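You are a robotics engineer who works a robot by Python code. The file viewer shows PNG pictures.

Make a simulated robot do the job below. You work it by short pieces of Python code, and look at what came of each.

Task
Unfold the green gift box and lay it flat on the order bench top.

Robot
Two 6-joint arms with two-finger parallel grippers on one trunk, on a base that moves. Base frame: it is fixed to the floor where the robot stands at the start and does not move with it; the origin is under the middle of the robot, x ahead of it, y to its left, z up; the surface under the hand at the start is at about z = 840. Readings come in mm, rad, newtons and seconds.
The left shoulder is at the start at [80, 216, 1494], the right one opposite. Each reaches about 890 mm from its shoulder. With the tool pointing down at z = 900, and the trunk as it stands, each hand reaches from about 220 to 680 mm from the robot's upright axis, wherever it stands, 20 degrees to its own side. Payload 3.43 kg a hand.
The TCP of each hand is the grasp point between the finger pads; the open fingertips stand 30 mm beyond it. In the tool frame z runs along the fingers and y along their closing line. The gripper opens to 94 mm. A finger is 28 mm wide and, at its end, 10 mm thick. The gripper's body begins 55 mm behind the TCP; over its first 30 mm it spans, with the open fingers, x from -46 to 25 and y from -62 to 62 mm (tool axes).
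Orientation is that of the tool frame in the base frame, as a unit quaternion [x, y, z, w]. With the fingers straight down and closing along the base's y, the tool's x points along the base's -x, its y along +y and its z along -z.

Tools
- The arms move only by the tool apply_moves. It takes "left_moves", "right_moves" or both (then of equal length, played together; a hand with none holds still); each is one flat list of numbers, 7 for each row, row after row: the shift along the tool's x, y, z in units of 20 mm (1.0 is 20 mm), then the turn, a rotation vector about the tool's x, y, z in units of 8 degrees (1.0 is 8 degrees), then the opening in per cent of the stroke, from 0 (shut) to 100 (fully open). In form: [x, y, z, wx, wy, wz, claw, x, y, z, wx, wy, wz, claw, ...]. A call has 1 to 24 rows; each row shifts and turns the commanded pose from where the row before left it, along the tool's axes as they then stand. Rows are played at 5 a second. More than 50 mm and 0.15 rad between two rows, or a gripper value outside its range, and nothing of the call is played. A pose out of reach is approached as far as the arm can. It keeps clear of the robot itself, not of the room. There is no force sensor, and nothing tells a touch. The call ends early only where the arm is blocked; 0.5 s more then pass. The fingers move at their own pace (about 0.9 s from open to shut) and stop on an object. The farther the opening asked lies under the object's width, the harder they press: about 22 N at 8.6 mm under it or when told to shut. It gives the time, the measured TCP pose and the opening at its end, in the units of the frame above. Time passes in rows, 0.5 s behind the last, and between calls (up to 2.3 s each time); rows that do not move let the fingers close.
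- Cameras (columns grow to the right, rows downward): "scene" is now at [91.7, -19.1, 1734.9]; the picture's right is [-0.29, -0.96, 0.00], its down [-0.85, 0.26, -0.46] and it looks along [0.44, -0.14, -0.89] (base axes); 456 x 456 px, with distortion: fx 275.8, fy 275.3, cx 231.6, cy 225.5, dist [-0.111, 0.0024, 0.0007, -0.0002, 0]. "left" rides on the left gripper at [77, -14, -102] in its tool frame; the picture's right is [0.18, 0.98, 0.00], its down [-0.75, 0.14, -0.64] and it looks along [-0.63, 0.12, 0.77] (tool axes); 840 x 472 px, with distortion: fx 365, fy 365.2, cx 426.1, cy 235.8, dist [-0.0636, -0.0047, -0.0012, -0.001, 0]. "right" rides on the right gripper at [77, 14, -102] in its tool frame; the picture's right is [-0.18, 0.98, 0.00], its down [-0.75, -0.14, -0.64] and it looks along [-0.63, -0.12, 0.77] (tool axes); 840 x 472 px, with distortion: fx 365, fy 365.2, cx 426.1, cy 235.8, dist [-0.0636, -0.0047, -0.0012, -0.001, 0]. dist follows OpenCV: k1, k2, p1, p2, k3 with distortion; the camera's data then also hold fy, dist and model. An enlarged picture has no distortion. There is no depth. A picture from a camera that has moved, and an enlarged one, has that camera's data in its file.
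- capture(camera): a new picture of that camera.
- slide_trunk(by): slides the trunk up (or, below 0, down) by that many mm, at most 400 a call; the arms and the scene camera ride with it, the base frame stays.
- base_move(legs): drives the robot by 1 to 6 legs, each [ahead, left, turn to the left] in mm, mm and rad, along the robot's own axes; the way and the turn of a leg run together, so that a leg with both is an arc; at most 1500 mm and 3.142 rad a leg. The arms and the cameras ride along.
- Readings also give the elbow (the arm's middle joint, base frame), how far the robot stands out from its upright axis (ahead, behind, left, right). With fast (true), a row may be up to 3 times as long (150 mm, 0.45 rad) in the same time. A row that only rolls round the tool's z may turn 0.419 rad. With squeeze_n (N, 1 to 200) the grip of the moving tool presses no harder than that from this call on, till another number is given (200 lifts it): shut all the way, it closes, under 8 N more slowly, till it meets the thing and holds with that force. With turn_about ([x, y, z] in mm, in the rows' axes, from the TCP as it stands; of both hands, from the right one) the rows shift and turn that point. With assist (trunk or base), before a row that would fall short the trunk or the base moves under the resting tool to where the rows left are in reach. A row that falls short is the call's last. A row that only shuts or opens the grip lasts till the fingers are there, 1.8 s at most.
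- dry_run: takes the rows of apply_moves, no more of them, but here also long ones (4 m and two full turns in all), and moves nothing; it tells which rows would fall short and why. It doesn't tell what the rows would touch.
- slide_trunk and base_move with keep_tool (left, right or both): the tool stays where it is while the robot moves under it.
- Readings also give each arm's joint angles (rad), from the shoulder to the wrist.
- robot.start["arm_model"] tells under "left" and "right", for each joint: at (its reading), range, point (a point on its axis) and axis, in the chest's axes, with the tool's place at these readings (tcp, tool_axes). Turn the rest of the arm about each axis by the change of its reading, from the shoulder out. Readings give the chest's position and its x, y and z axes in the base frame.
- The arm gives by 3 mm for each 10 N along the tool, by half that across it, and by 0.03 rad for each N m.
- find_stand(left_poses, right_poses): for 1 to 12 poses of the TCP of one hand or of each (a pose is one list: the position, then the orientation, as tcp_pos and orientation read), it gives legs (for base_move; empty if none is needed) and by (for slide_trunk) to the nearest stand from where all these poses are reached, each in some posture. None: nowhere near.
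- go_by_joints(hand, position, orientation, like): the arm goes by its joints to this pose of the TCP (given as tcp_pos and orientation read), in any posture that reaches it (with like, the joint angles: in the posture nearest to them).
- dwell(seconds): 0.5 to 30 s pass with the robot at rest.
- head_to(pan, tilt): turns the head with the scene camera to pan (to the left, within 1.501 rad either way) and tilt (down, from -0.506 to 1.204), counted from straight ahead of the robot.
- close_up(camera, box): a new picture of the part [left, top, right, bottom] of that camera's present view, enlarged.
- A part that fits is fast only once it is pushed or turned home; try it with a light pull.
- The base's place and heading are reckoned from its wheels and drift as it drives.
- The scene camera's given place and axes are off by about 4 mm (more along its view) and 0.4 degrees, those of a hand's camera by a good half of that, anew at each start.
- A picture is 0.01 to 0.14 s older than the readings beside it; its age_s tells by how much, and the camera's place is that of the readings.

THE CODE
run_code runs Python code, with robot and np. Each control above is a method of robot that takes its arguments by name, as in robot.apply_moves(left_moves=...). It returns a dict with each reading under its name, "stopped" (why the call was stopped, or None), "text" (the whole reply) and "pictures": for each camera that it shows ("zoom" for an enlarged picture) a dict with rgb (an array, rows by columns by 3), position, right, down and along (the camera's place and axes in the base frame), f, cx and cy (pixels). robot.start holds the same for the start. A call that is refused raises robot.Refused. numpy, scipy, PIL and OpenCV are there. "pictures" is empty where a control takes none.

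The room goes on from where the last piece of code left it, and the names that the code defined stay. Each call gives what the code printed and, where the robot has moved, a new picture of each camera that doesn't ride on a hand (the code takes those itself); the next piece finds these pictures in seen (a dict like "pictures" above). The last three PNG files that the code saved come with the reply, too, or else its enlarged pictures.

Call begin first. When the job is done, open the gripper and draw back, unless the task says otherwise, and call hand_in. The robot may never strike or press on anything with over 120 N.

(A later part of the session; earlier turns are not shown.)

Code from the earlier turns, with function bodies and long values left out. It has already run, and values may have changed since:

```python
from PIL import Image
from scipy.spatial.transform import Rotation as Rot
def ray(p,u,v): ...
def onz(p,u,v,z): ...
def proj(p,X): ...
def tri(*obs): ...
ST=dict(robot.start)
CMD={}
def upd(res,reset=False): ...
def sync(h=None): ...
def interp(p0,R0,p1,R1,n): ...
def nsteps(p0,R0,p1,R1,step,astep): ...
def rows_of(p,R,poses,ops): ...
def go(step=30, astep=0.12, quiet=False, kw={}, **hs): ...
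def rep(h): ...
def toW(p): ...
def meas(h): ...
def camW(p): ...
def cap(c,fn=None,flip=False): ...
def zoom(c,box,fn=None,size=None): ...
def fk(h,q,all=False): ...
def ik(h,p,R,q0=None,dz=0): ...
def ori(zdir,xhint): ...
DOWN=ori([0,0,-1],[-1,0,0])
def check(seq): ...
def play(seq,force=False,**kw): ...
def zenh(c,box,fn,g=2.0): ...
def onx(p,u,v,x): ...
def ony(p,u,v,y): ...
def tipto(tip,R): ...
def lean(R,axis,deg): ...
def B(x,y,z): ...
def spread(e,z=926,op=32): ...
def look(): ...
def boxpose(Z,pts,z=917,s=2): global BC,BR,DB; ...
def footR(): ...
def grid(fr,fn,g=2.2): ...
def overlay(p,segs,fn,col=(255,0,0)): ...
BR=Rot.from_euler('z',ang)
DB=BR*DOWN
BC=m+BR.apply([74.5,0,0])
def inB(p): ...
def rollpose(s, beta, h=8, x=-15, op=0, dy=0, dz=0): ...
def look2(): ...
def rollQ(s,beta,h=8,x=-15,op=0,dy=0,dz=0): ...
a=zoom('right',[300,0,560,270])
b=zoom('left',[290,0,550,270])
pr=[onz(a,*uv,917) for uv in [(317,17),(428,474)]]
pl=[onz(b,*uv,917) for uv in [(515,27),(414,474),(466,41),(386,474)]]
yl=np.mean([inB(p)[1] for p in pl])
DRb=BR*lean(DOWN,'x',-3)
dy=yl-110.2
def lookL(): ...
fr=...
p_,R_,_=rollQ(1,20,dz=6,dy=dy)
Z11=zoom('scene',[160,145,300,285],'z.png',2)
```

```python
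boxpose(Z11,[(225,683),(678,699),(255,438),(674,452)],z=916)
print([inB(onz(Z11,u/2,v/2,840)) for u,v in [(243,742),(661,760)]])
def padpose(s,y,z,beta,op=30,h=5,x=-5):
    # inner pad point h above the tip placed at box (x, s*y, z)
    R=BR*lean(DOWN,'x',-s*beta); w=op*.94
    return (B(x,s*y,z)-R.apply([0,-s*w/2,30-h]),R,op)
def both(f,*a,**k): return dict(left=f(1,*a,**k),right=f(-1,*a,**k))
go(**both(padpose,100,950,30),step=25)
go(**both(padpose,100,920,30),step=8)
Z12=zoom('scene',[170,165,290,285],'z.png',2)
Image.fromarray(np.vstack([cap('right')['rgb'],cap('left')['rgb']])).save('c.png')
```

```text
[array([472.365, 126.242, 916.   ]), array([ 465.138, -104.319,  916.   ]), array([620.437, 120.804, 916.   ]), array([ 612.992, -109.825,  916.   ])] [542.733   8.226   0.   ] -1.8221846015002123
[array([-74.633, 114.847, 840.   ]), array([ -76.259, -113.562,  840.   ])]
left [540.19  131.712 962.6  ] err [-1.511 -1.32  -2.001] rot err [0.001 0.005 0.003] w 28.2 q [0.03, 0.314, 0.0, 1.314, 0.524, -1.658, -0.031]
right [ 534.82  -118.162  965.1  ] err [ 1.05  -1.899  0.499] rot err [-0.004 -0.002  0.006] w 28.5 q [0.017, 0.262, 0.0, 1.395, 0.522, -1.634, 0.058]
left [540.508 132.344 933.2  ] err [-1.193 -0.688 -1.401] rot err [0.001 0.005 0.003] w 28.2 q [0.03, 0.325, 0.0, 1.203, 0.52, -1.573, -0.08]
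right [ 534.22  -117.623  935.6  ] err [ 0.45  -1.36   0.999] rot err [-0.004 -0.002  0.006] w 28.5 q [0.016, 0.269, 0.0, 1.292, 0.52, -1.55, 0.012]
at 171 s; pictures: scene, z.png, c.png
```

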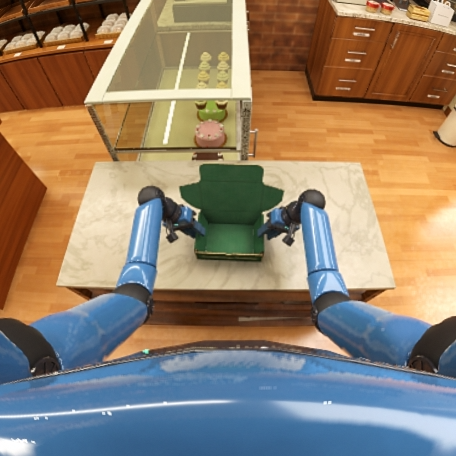

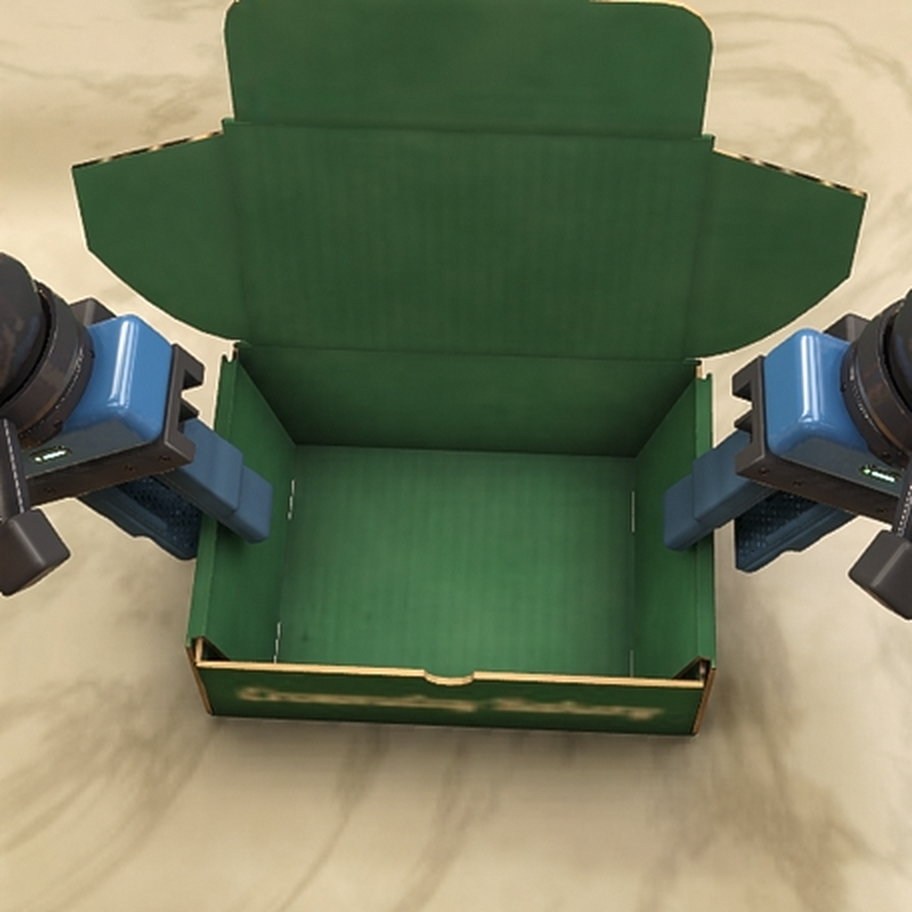

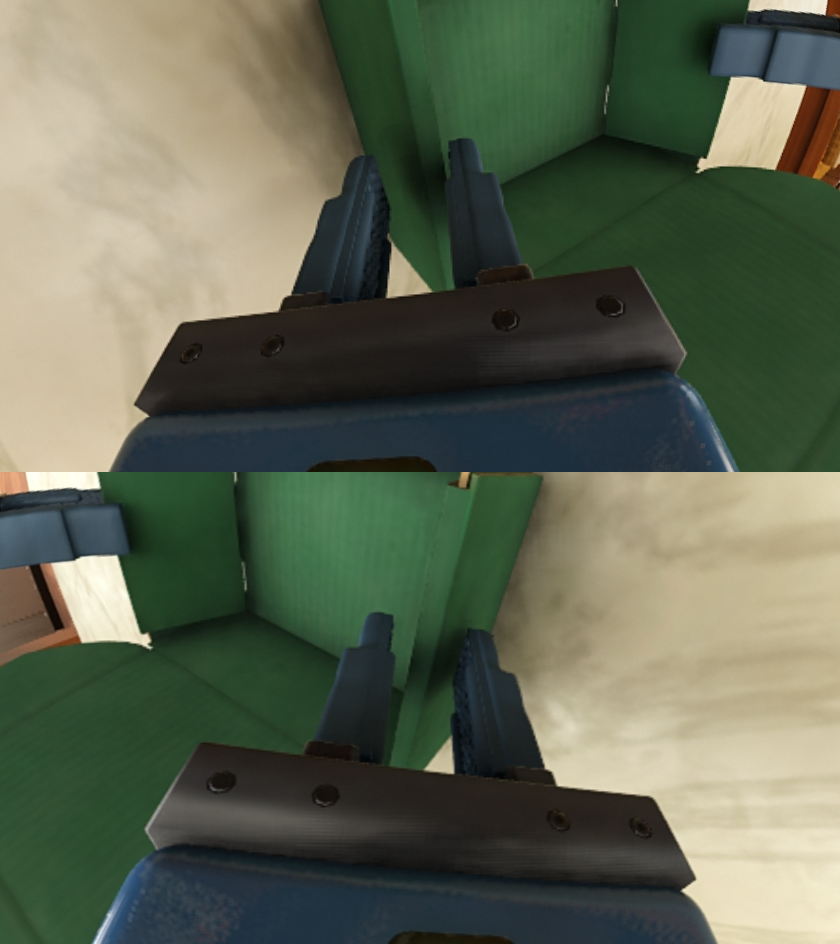

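```python
w0=(ST['left_width'],ST['right_width'])
fr=[]
for y,z_ in ((108,919),(113,919),(118,918.5),(123,918)):
    go(**both(padpose,y,z_,30),step=2.5,quiet=True)
    print(y,'F~',5.1*(ST['left_width']-w0[0]),5.1*(ST['right_width']-w0[1]),meas('left')[0]-CMD['left'][0],meas('right')[0]-CMD['right'][0])
    fr.append(zoom('scene',[180,190,280,290])['rgb'])
grid(fr,'a.png',1.2)
Image.fromarray(np.vstack([cap('right')['rgb'],cap('left')['rgb']])).save('c.png')
```

```text
108 F~ 7.14000000000001 8.160000000000007 [-2.038 -2.77  -1.401] [-1.361  1.105  0.399]
113 F~ 17.34000000000001 15.299999999999999 [-1.655 -4.954 -0.701] [0.85  3.728 1.499]
118 F~ 27.03 26.010000000000005 [-2.193 -9.761 -0.701] [-0.701  7.843  1.099]
123 F~ 27.54000000000001 37.22999999999998 [ -3.773 -13.649  -0.101] [-0.42  10.247  2.199]
at 177 s; pictures: scene, a.png, c.png
```

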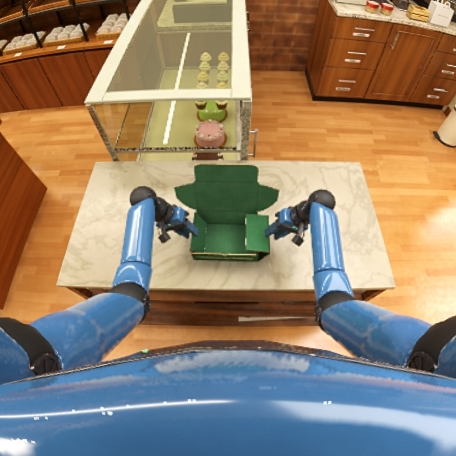

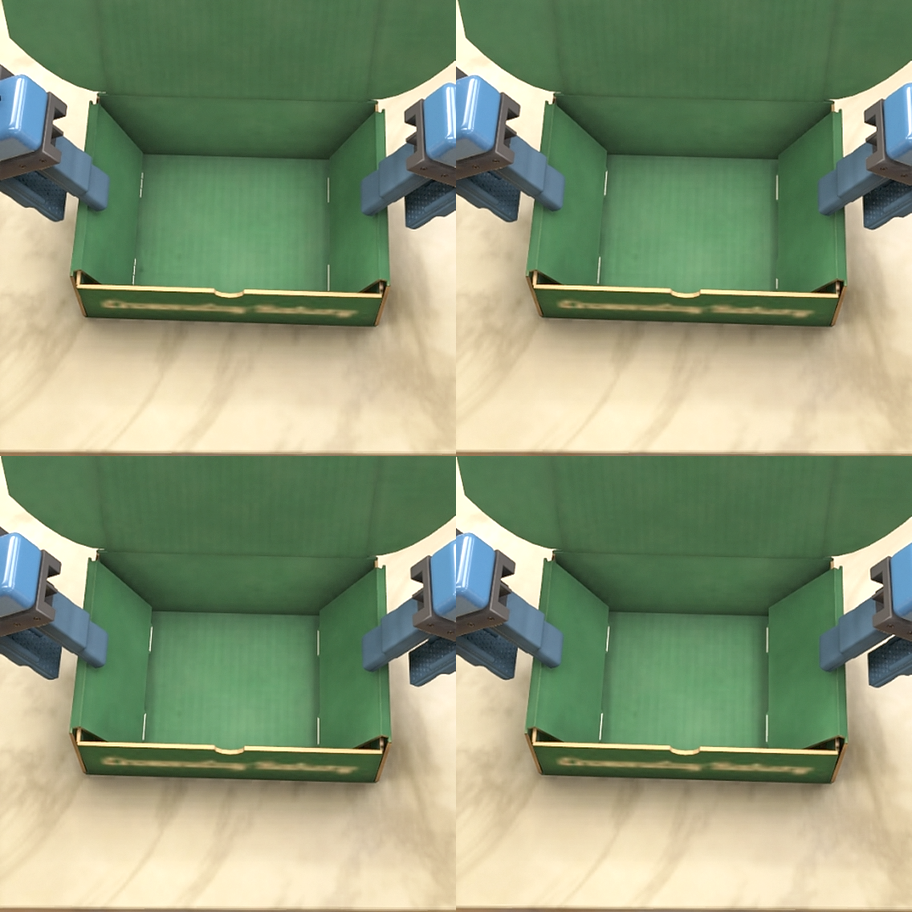

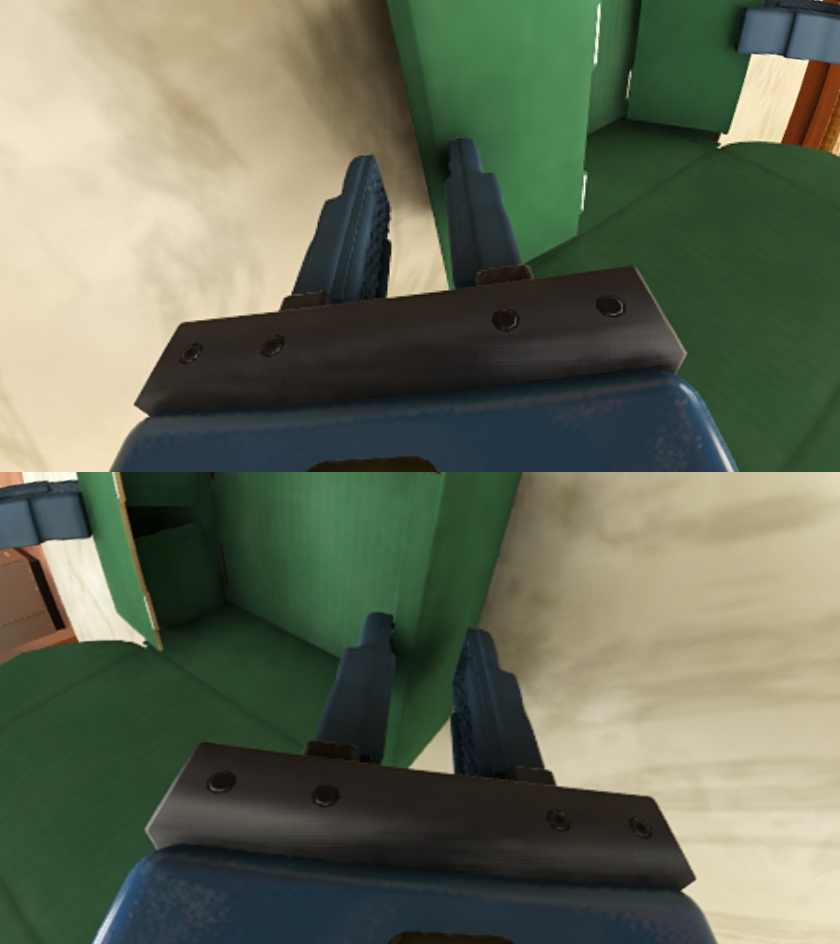

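```python
upd(robot.dwell(seconds=1)); rep('left'); rep('right')
Z13=zoom('scene',[170,175,290,295],'z.png',2)
a=zenh('left',[40,0,300,200],'a.png',1.8)
```

```text
left [539.852 155.303 932.2  ] err [-2.58  -0.718 -0.401] rot err [ 0.003  0.001 -0.002] w 28.2 q [0.079, 0.332, 0.0, 1.187, 0.517, -1.588, -0.129]
right [ 532.975 -142.161  936.1  ] err [-0.063 -2.909  3.499] rot err [ 0.007 -0.001  0.002] w 28.3 q [0.077, 0.271, 0.0, 1.288, 0.531, -1.581, -0.04]
at 178 s; pictures: scene, z.png, a.png
```

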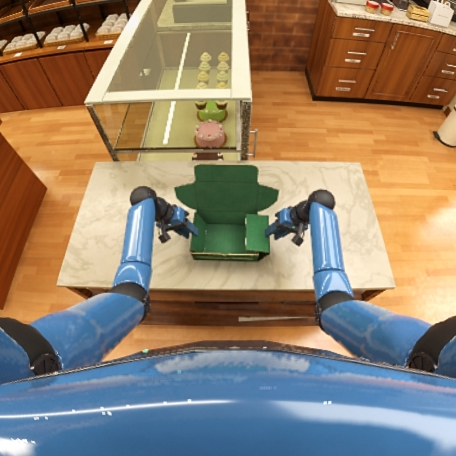

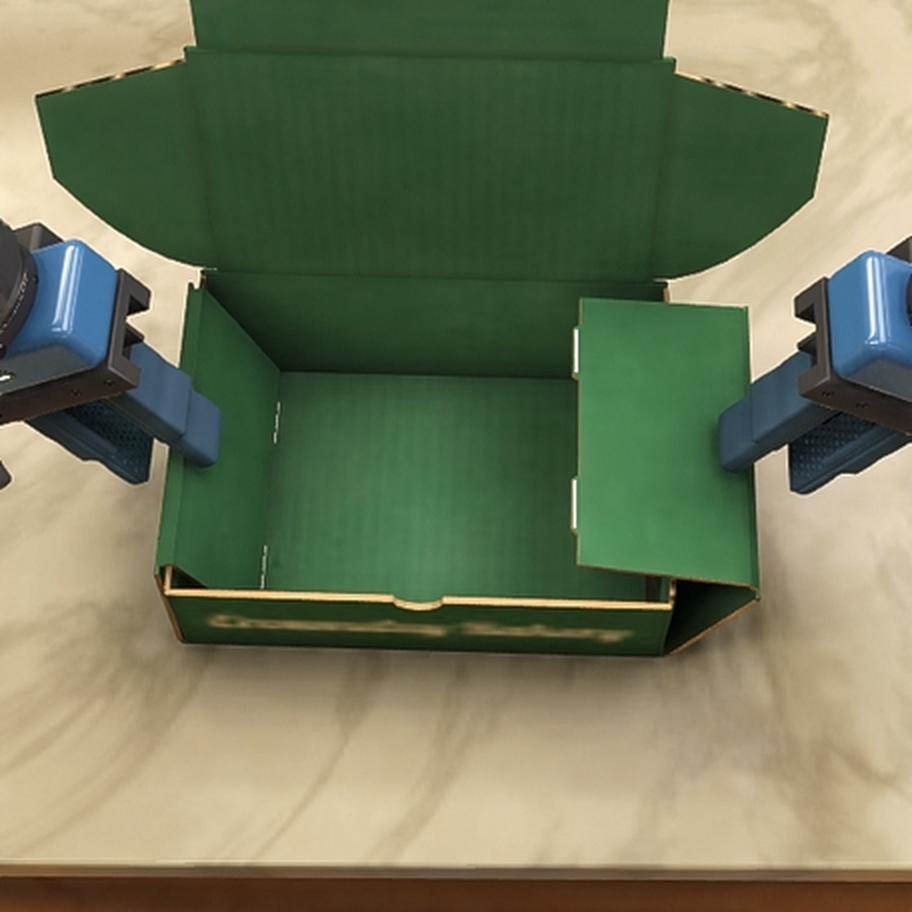

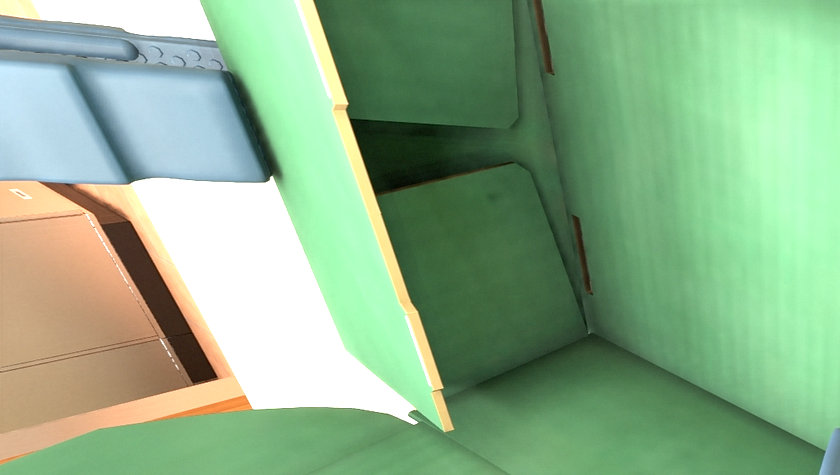

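```python
def boxfront(Z,a,b,s=2):
    global BC,BR,DB
    p,q=onz(Z,a[0]/s,a[1]/s,840),onz(Z,b[0]/s,b[1]/s,840); d=p-q
    BR=Rot.from_euler('z',np.arctan2(-d[0],d[1])); BC=(p+q)/2+BR.apply([75,0,0]); BC[2]=0; DB=BR*DOWN
    print(BC,np.degrees(BR.as_rotvec()[2]),np.linalg.norm(d))
boxfront(Z13,(183,641),(664,656))
print([inB(onz(Z13,u/2,v/2,916)) for u,v in [(155,575),(188,285),(577,563),(582,298),(757,588)]])
pl,Rl=CMD['left']; pr,Rr=CMD['right']
go(left=(pl+[0,-4,30],Rl,35),right=[(pr+[0,0,45],Rr,30)],step=15)
go(right=[(B(-5,-100,995),DB,0),(B(-5,-12,985),DB,0),(B(-5,-12,885),DB,0)],step=25)
go(right=(B(-5,-12,862),DB,0),step=5)
go(left=rollQ(1,15,op=40,dz=30,x=-5,dy=1.5),step=10)
L23=cap('left','l.png'); R23=cap('right','r.png')
```

```text
[541.188  22.155   0.   ] -1.5033816424055142 224.2230564337442
[array([-75.967, 115.075, 916.   ]), array([ 73.287, 115.765, 916.   ]), array([-64.116, -68.154, 916.   ]), array([ 72.256, -69.485, 916.   ]), array([ -73.393, -146.142,  916.   ])]
left [541.142 151.411 961.8  ] err [-1.29  -0.609 -0.801] rot err [ 0.003  0.003 -0.003] w 33.3 q [0.07, 0.321, 0.0, 1.297, 0.52, -1.67, -0.073]
right [ 534.622 -140.772  977.7  ] err [ 1.584 -1.52   0.099] rot err [0.002 0.004 0.003] w 27.9 q [0.072, 0.262, 0.0, 1.435, 0.529, -1.698, 0.037]
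right [535.804  10.794 884.6  ] err [-0.07   0.504 -0.4  ] rot err [0.    0.    0.002] w 0.0 q [-0.452, 0.492, 0.0, 0.874, 0.0, -1.367, 0.483]
right [536.087   9.624 872.5  ] err [ 0.212 -0.667 10.5  ] rot err [ 0.001 -0.004  0.004] w 0.0 q [-0.45, 0.527, 0.0, 0.764, 0.002, -1.292, 0.482]
left [539.003 139.746 966.2  ] err [-0.294 -0.928 -1.773] rot err [ 0.006 -0.002 -0.   ] w 36.9 q [-0.059, 0.307, 0.0, 1.391, 0.26, -1.688, 0.058]
at 186 s; pictures: scene, l.png, r.png
```

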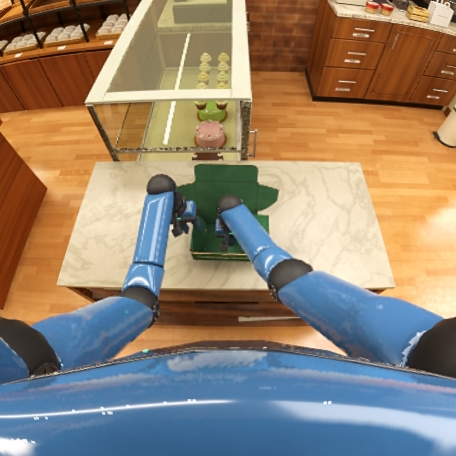

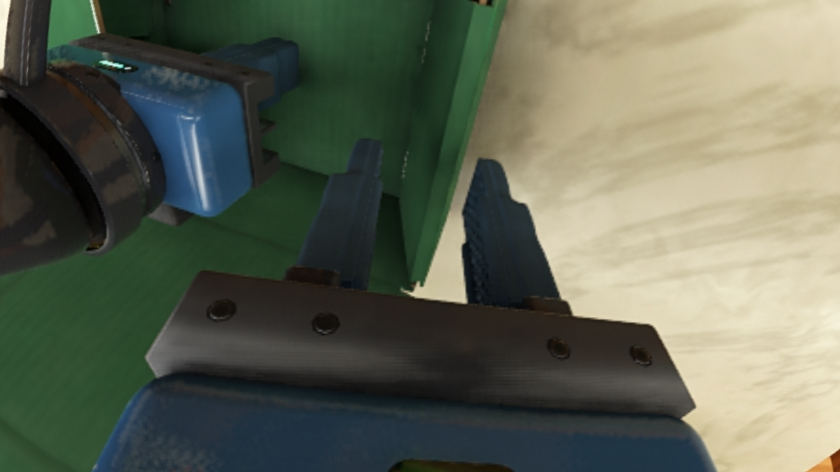

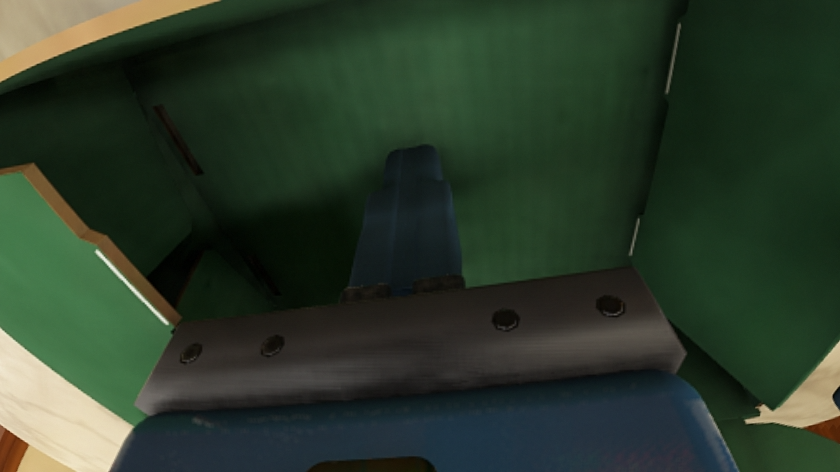

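```python
go(left=rollQ(1,20,op=40,dz=2,x=-5,dy=1.5),step=8)
go(left=(None,None,0))
fr=[]
for be,dz,dy in ((30,4,2),(40,5,3),(50,5,5),(50,5,10)):
    go(left=rollQ(1,be,dz=dz,dy=dy,x=-5),step=2.5,astep=0.05)
    fr+=[cap('right')['rgb']]
rep('right')
grid(fr,'a.png',1.8)
L23=cap('left','l.png')
```

```text
left [538.439 142.72  937.7  ] err [-0.915 -0.117 -1.475] rot err [ 0.004 -0.001 -0.001] w 36.9 q [-0.019, 0.312, 0.0, 1.279, 0.346, -1.599, -0.009]
left [539.801 144.33  937.2  ] err [ 0.448  1.493 -1.975] rot err [ 0.014  0.    -0.001] w 13.0 q [-0.019, 0.314, 0.0, 1.276, 0.337, -1.595, -0.007]
left [539.46  148.221 936.6  ] err [-0.014  0.778 -2.298] rot err [ 0.023 -0.    -0.001] w 14.3 q [0.058, 0.326, 0.0, 1.213, 0.499, -1.59, -0.096]
left [538.87  154.451 934.5  ] err [-0.727  2.297 -2.196] rot err [ 0.021 -0.001 -0.001] w 15.9 q [0.131, 0.354, 0.0, 1.103, 0.667, -1.587, -0.199]
left [539.286 157.328 932.9  ] err [-0.448 -0.029  0.41 ] rot err [ 0.018  0.    -0.001] w 16.2 q [0.194, 0.408, 0.0, 0.927, 0.826, -1.587, -0.325]
left [539.287 157.644 932.8  ] err [-0.579 -4.711  0.31 ] rot err [ 0.009  0.    -0.004] w 16.5 q [0.199, 0.415, 0.0, 0.911, 0.833, -1.588, -0.337]
right [536.213   9.56  872.5  ] err [ 0.339 -0.73  10.5  ] rot err [ 0.004 -0.001  0.002] w 0.0 q [-0.45, 0.527, 0.0, 0.764, 0.003, -1.292, 0.482]
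at 192 s; pictures: scene, a.png, l.png
```

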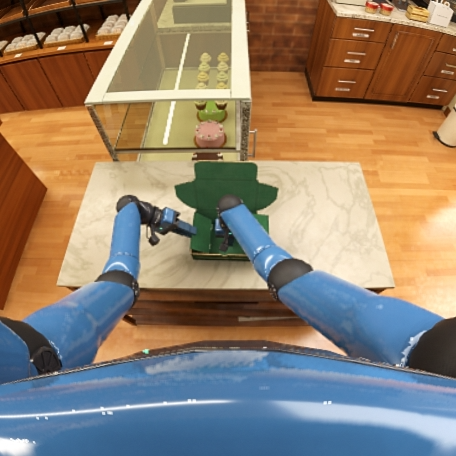

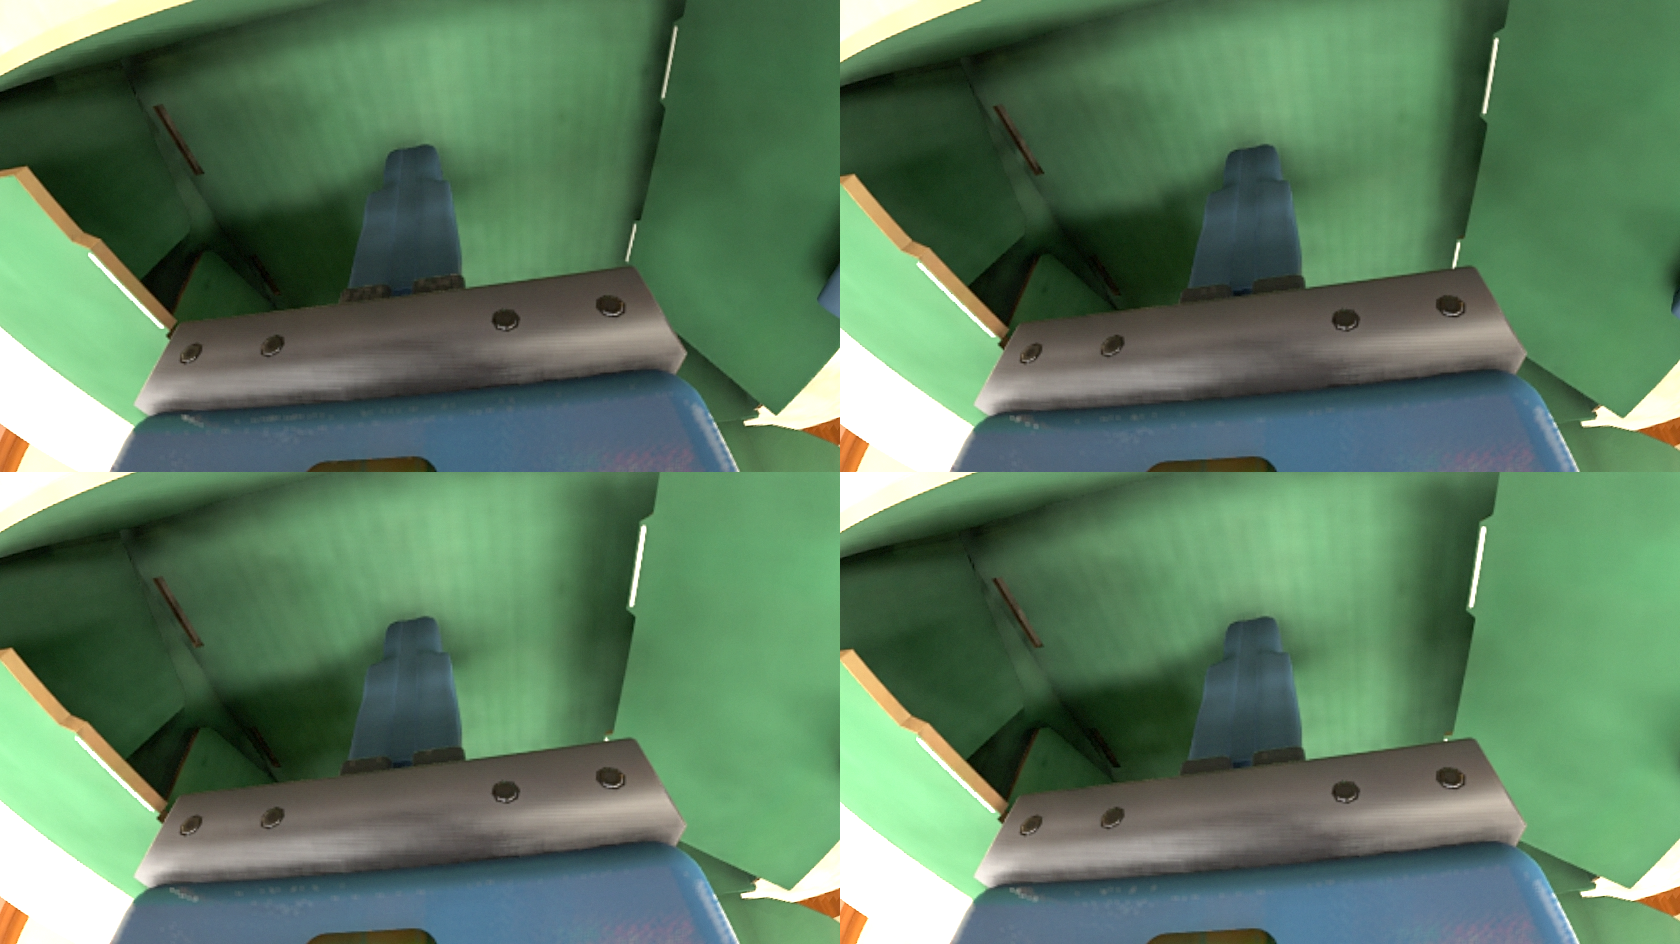

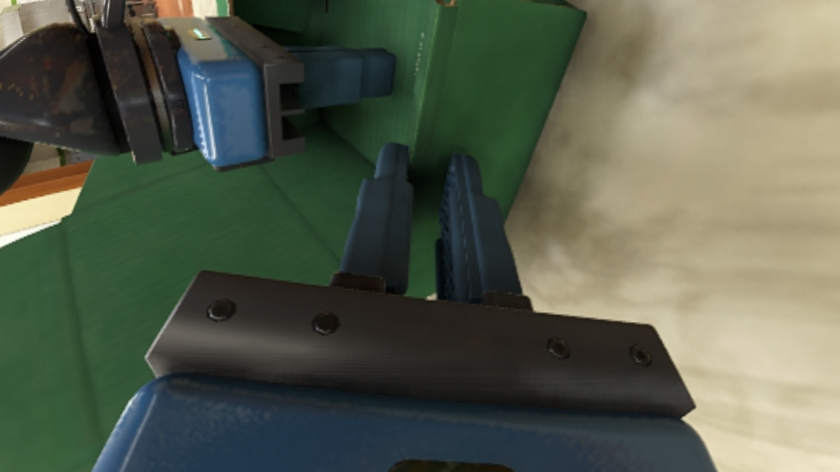

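```python
fr=[]
for be,dz,dy in ((60,5,7),(70,4,9),(70,4,14),(70,3,20)):
    go(left=rollQ(1,be,dz=dz,dy=dy,x=-5),step=2.5,astep=0.05)
    fr+=[cap('right')['rgb']]
    if abs((meas('left')[0]-CMD['left'][0])[1])>7: break
rep('right')
grid(fr,'a.png',1.8)
L23=cap('left','l.png')
```

```text
left [538.727 162.832 928.1  ] err [-1.128  0.877  1.1  ] rot err [ 0.008 -0.001 -0.003] w 16.9 q [0.246, 0.52, 0.0, 0.621, 0.974, -1.58, -0.508]
CHECK left 1 [539.906 163.912 922.599] err 4.0 [ 0.266  0.686  0.     0.218  1.046 -1.509 -0.717]
Traceback (most recent call last):
  File "code50", line 3, in <module>
    go(left=rollQ(1,be,dz=dz,dy=dy,x=-5),step=2.5,astep=0.05)
    ~~^^^^^^^^^^^^^^^^^^^^^^^^^^^^^^^^^^^^^^^^^^^^^^^^^^^^^^^
  File "code3", line 54, in go
    res=play(seq,**kw)
  File "code6", line 17, in play
    if not force and not check(seq): raise RuntimeError('unreachable')
                                     ^^^^^^^^^^^^^^^^^^^^^^^^^^^^^^^^^
RuntimeError: unreachable
at 193 s; pictures: scene
```

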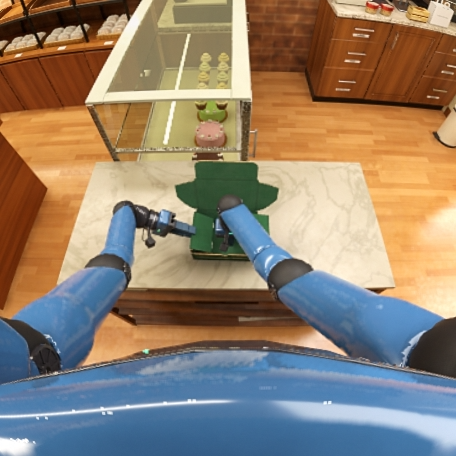

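```python
fr=[cap('right')['rgb']]
for be,dz,dy in ((60,6,11),(60,6,15),(58,5,20)):
    go(left=rollQ(1,be,dz=dz,dy=dy,x=-5),step=2.5,astep=0.05)
    fr+=[cap('right')['rgb']]
    if abs((meas('left')[0]-CMD['left'][0])[1])>7: break
rep('right')
grid(fr,'a.png',1.8)
L23=cap('left','l.png')
```

```text
left [538.759 163.053 928.1  ] err [-1.201 -2.9    0.1  ] rot err [ 0.008 -0.001 -0.003] w 16.9 q [0.25, 0.518, 0.0, 0.623, 0.974, -1.583, -0.508]
left [539.012 163.242 929.7  ] err [-1.053 -6.71   1.7  ] rot err [ 0.003 -0.001 -0.006] w 17.3 q [0.253, 0.532, 0.0, 0.593, 0.977, -1.583, -0.524]
left [539.272 166.91  929.5  ] err [-0.912 -7.573  1.27 ] rot err [-0.011 -0.005  0.005] w 17.6 q [0.257, 0.504, 0.0, 0.66, 0.963, -1.588, -0.494]
right [537.987  11.201 872.5  ] err [ 2.113  0.911 10.5  ] rot err [ 0.011 -0.004  0.004] w 0.0 q [-0.452, 0.529, 0.0, 0.761, 0.009, -1.286, 0.48]
at 199 s; pictures: scene, a.png, l.png
```

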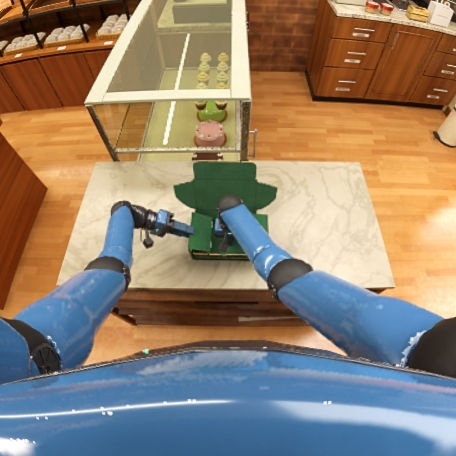

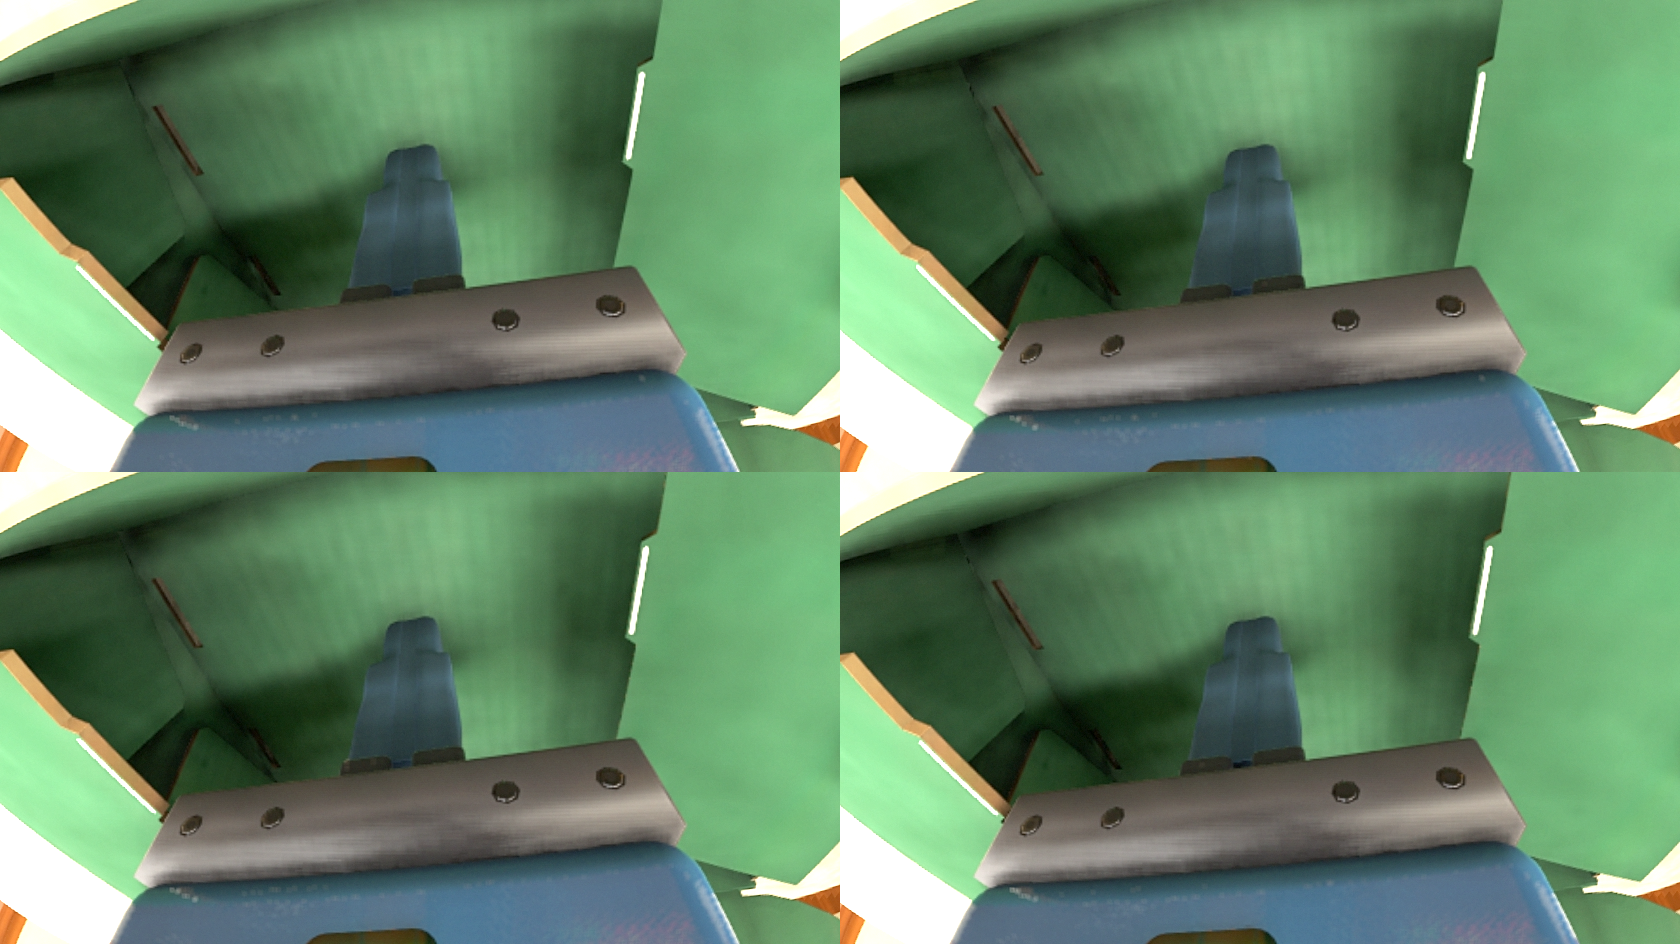

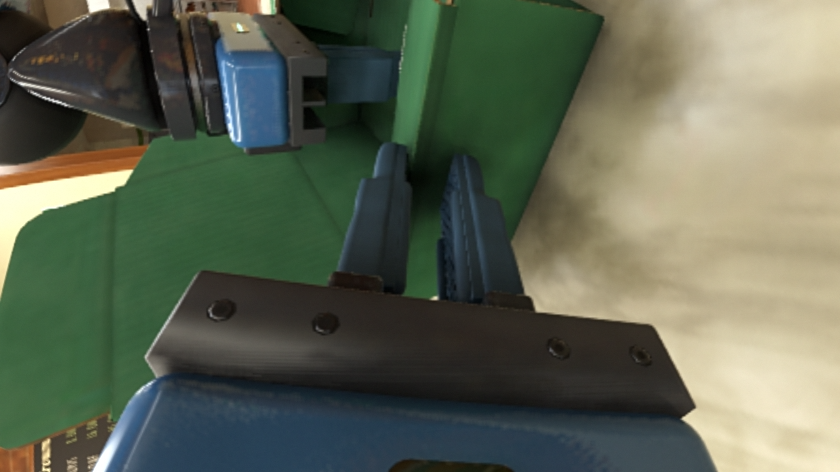

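```python
go(left=rollQ(1,58,dz=6,dy=11,x=-5),step=3)
go(left=(None,None,45))
p_,R_=CMD['left']
go(left=[(p_-R_.apply([0,0,15])+[0,0,25],BR*lean(DOWN,'x',-45),45),(B(-25,230,1000),DB,45)],step=20)
R24=cap('right','r.png')
go(right=[(B(-5,-12,890),DB,0)],step=8)
go(right=[(B(-5,-12,990),DB,0),(B(-25,-230,1000),DB,0)],step=25)
sync()
Z14=zoom('scene',[160,150,300,290],'z.png',2)
L24=cap('left','l.png')
```

```text
left [539.683 166.941 931.8  ] err [-0.265  1.455  2.57 ] rot err [-0.007 -0.003  0.003] w 16.4 q [0.251, 0.494, 0.0, 0.689, 0.956, -1.593, -0.476]
left [538.636 165.014 926.7  ] err [-1.312 -0.472 -2.53 ] rot err [0.004 0.002 0.005] w 42.5 q [0.248, 0.489, 0.0, 0.693, 0.949, -1.587, -0.469]
left [519.593 252.041 999.   ] err [-2.637 -0.69  -1.   ] rot err [0.004 0.001 0.007] w 42.4 q [0.07, 0.264, 0.0, 1.581, -0.003, -1.847, -0.101]
right [535.392   9.815 890.7  ] err [-0.483 -0.476  0.7  ] rot err [-0.     0.002  0.002] w 0.0 q [-0.449, 0.478, 0.0, 0.913, 0.0, -1.393, 0.482]
right [ 511.61  -207.393 1000.9  ] err [ 1.448 -0.283  0.9  ] rot err [-0.     0.002  0.002] w 0.0 q [-0.009, 0.218, 0.0, 1.649, 0.0, -1.868, 0.04]
at 210 s; pictures: scene, r.png, z.png, l.png
```

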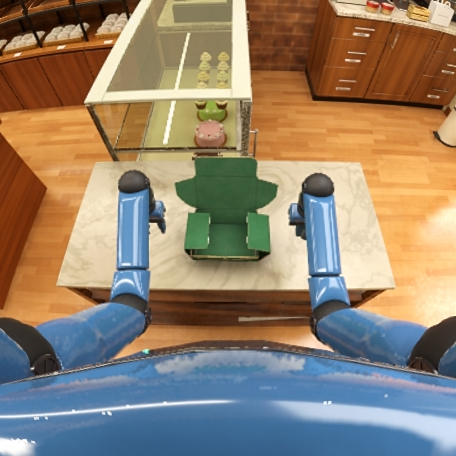

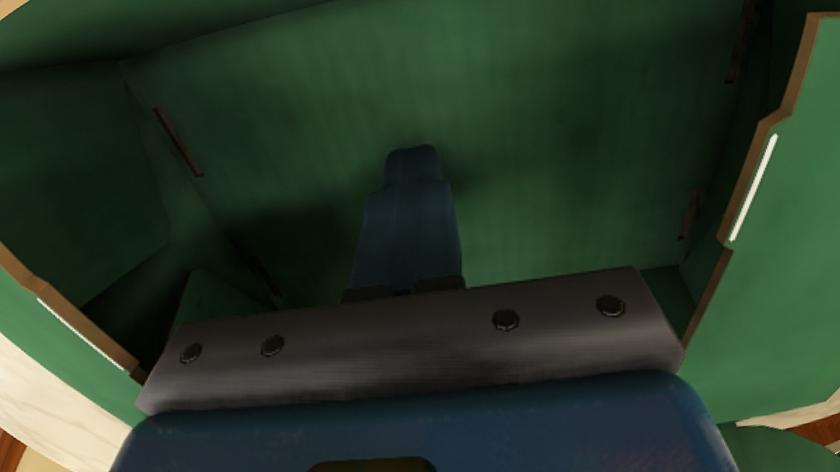

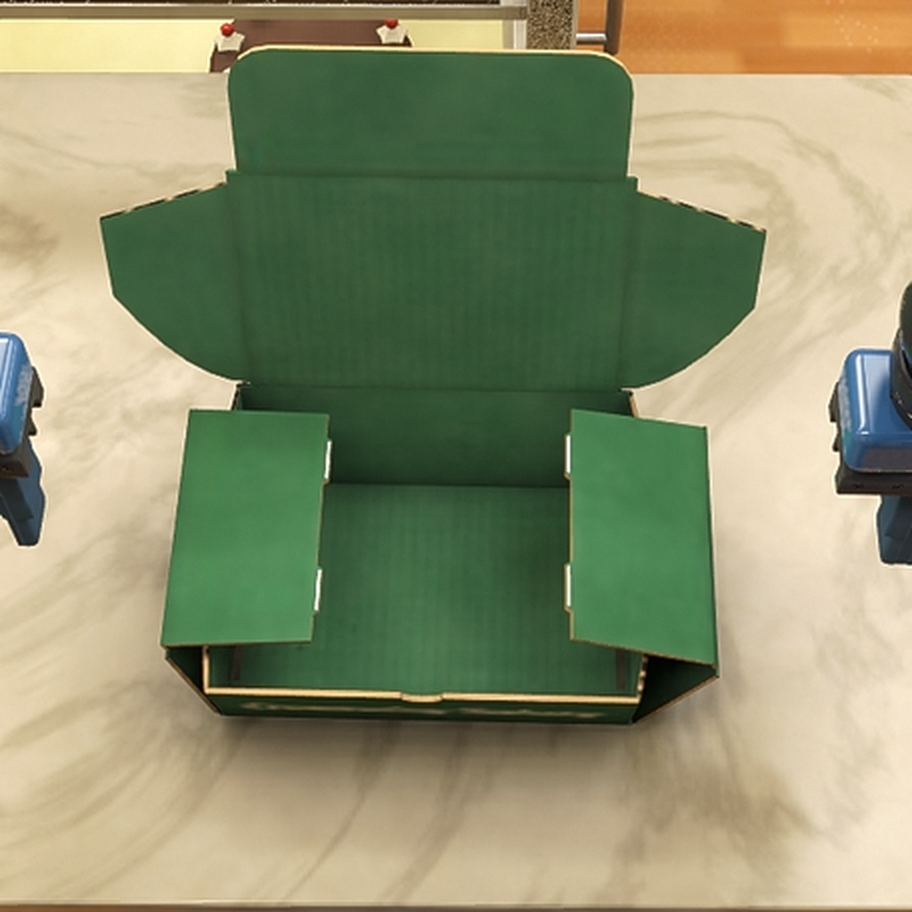

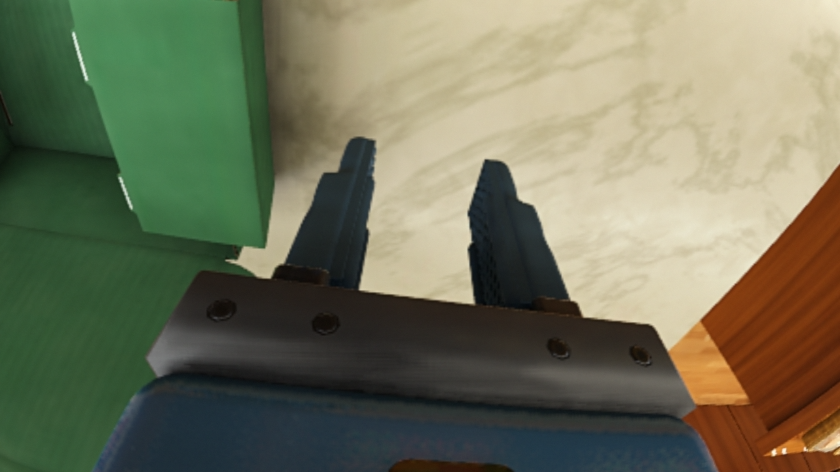

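```python
R24=cap('right','r.png')
boxfront(Z14,(222,716),(635,724))
X,e=tri((Z14,328/2,414/2),(L24,143,231)); print(inB(X),e)
X,e=tri((Z14,190/2,410/2),(L24,265,247)); print(inB(X),e)
print([inB(onz(Z14,u/2,v/2,925)) for u,v in [(311,640),(328,414),(570,638),(571,409),(332,460),(565,455)]])
print([inB(onz(Z14,u/2,v/2,843)) for u,v in [(335,484),(560,488)]])
go(left=(B(0,56,1000),DB,0),right=(B(0,-58,1000),DB,0),step=25)
Image.fromarray(np.vstack([cap('right')['rgb'],cap('left')['rgb']])).save('c.png')
```

```text
[541.152  23.227   0.   ] -0.7598505351584501 225.35423017835754
[ 71.115  58.352 922.5  ] [1.923447948971353, 1.9234479489712315]
[ 75.302 135.267 917.599] [2.107326267185611, 2.1073262671857247]
[array([-67.73 ,  58.009, 925.   ]), array([ 67.367,  57.433, 925.   ]), array([-63.894, -73.015, 925.   ]), array([ 73.335, -74.724, 925.   ]), array([ 38.336,  53.562, 925.   ]), array([ 44.055, -71.249, 925.   ])]
[array([ 70.656,  59.095, 843.   ]), array([ 70.695, -72.521, 843.   ])]
left [ 538.675   78.747 1000.   ] err [-3.22  -0.475 -0.   ] rot err [ 0.004  0.003 -0.006] w 0.0 q [-0.3, 0.365, 0.0, 1.44, -0.003, -1.81, 0.269]
right [539.075 -35.95  999.9  ] err [-1.308 -1.182 -0.1  ] rot err [-0.004 -0.001 -0.002] w 0.0 q [-0.367, 0.394, 0.0, 1.395, -0.003, -1.789, 0.391]
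at 213 s; pictures: scene, r.png, c.png
```

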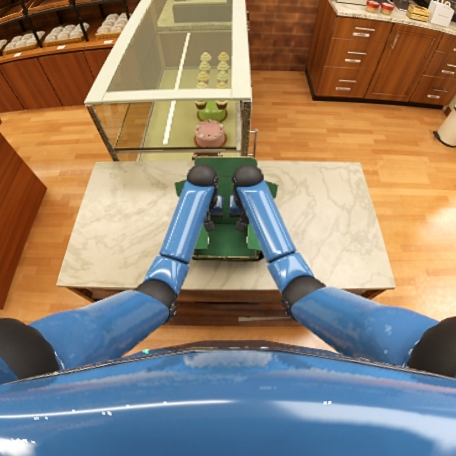

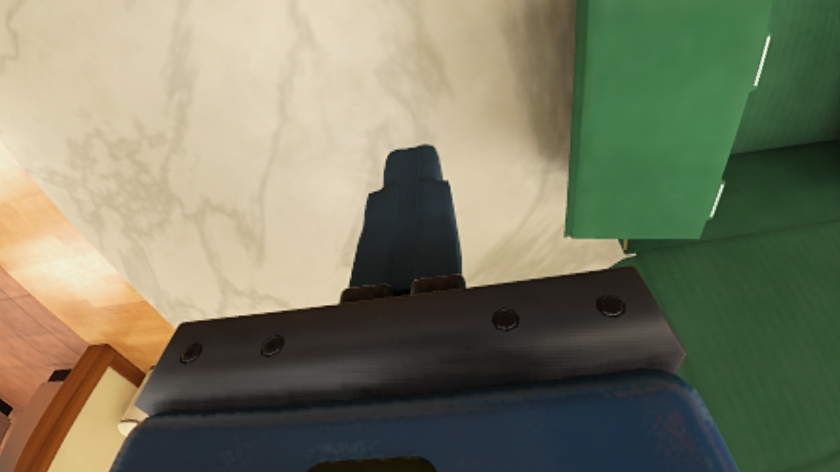

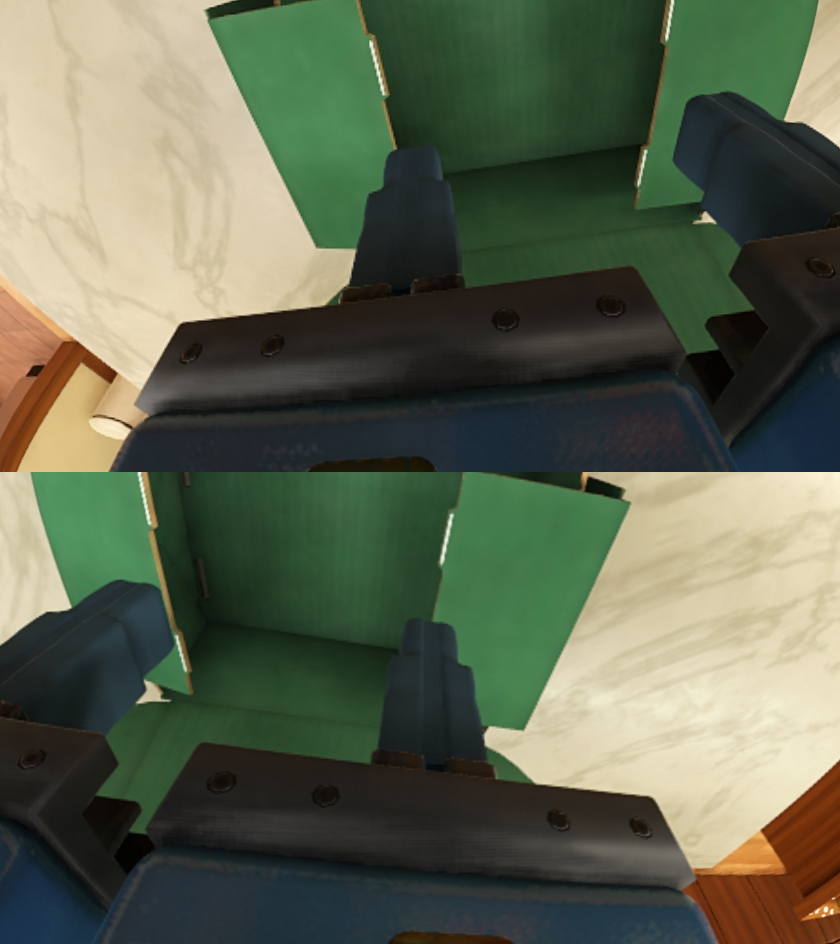

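```python
def tp(s,x,y,z,beta=0,op=0,pitch=0):
    R=BR*lean(lean(DOWN,'y',-pitch),'x',-s*beta); return (tipto(B(x,y,z),R),R,op)
go(left=[tp(1,0,35,965,9),tp(1,0,35,897,9)],right=[tp(-1,0,-49,965,9),tp(-1,0,-49,897,9)],step=15)
fr=[]
for yl,yr,be in ((60,-70,0),(85,-90,0),(110,-112,0),(135,-135,0)):
    go(left=tp(1,0,yl,897,be),right=tp(-1,0,yr,897,be),step=8)
    fr.append(zoom('scene',[155,160,305,310])['rgb'])
grid(fr,'a.png',1.1)
Image.fromarray(np.vstack([cap('right')['rgb'],cap('left')['rgb']])).save('c.png')
```

```text
left [539.216  63.124 927.9  ] err [-2.462  0.208  1.269] rot err [ 0.003 -0.002 -0.005] w 0.0 q [-0.269, 0.351, 0.0, 1.225, 0.148, -1.539, 0.237]
right [539.59  -30.828 927.4  ] err [-0.85  -0.367  0.769] rot err [-0.001  0.004 -0.001] w 0.0 q [-0.312, 0.37, 0.0, 1.192, 0.148, -1.515, 0.332]
left [539.186  81.655 928.3  ] err [-2.762 -1.567  1.3  ] rot err [-0.     0.002 -0.006] w 0.0 q [-0.29, 0.36, 0.0, 1.22, 0.002, -1.585, 0.26]
right [540.226 -46.419 927.5  ] err [0.003 0.348 0.5  ] rot err [-0.006 -0.001 -0.002] w 0.0 q [-0.344, 0.386, 0.0, 1.178, -0.003, -1.564, 0.368]
left [538.946 107.175 927.9  ] err [-3.334 -1.044  0.9  ] rot err [-0.001  0.004 -0.006] w 0.0 q [-0.239, 0.342, 0.0, 1.248, 0.002, -1.593, 0.209]
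right [540.315 -68.302 927.1  ] err [ 0.356 -1.537  0.1  ] rot err [-0.004 -0.003 -0.002] w 0.0 q [-0.304, 0.363, 0.0, 1.215, -0.003, -1.576, 0.328]
left [540.289 133.641 928.1  ] err [-2.322  0.424  1.1  ] rot err [-0.001  0.004 -0.006] w 0.0 q [-0.185, 0.326, 0.0, 1.269, 0.002, -1.599, 0.157]
right [538.538 -89.329 927.5  ] err [-1.128 -0.565  0.5  ] rot err [-0.004 -0.003 -0.002] w 0.0 q [-0.26, 0.339, 0.0, 1.25, -0.002, -1.588, 0.284]
left [540.3   158.085 928.6  ] err [-2.643 -0.13   1.6  ] rot err [-0.001  0.004 -0.006] w 0.0 q [-0.133, 0.318, 0.0, 1.285, 0.002, -1.606, 0.103]
right [ 539.762 -112.732  926.9  ] err [ 0.401 -0.97  -0.1  ] rot err [-0.004 -0.003 -0.002] w 0.0 q [-0.213, 0.321, 0.0, 1.278, -0.002, -1.597, 0.236]
at 220 s; pictures: scene, a.png, c.png
```

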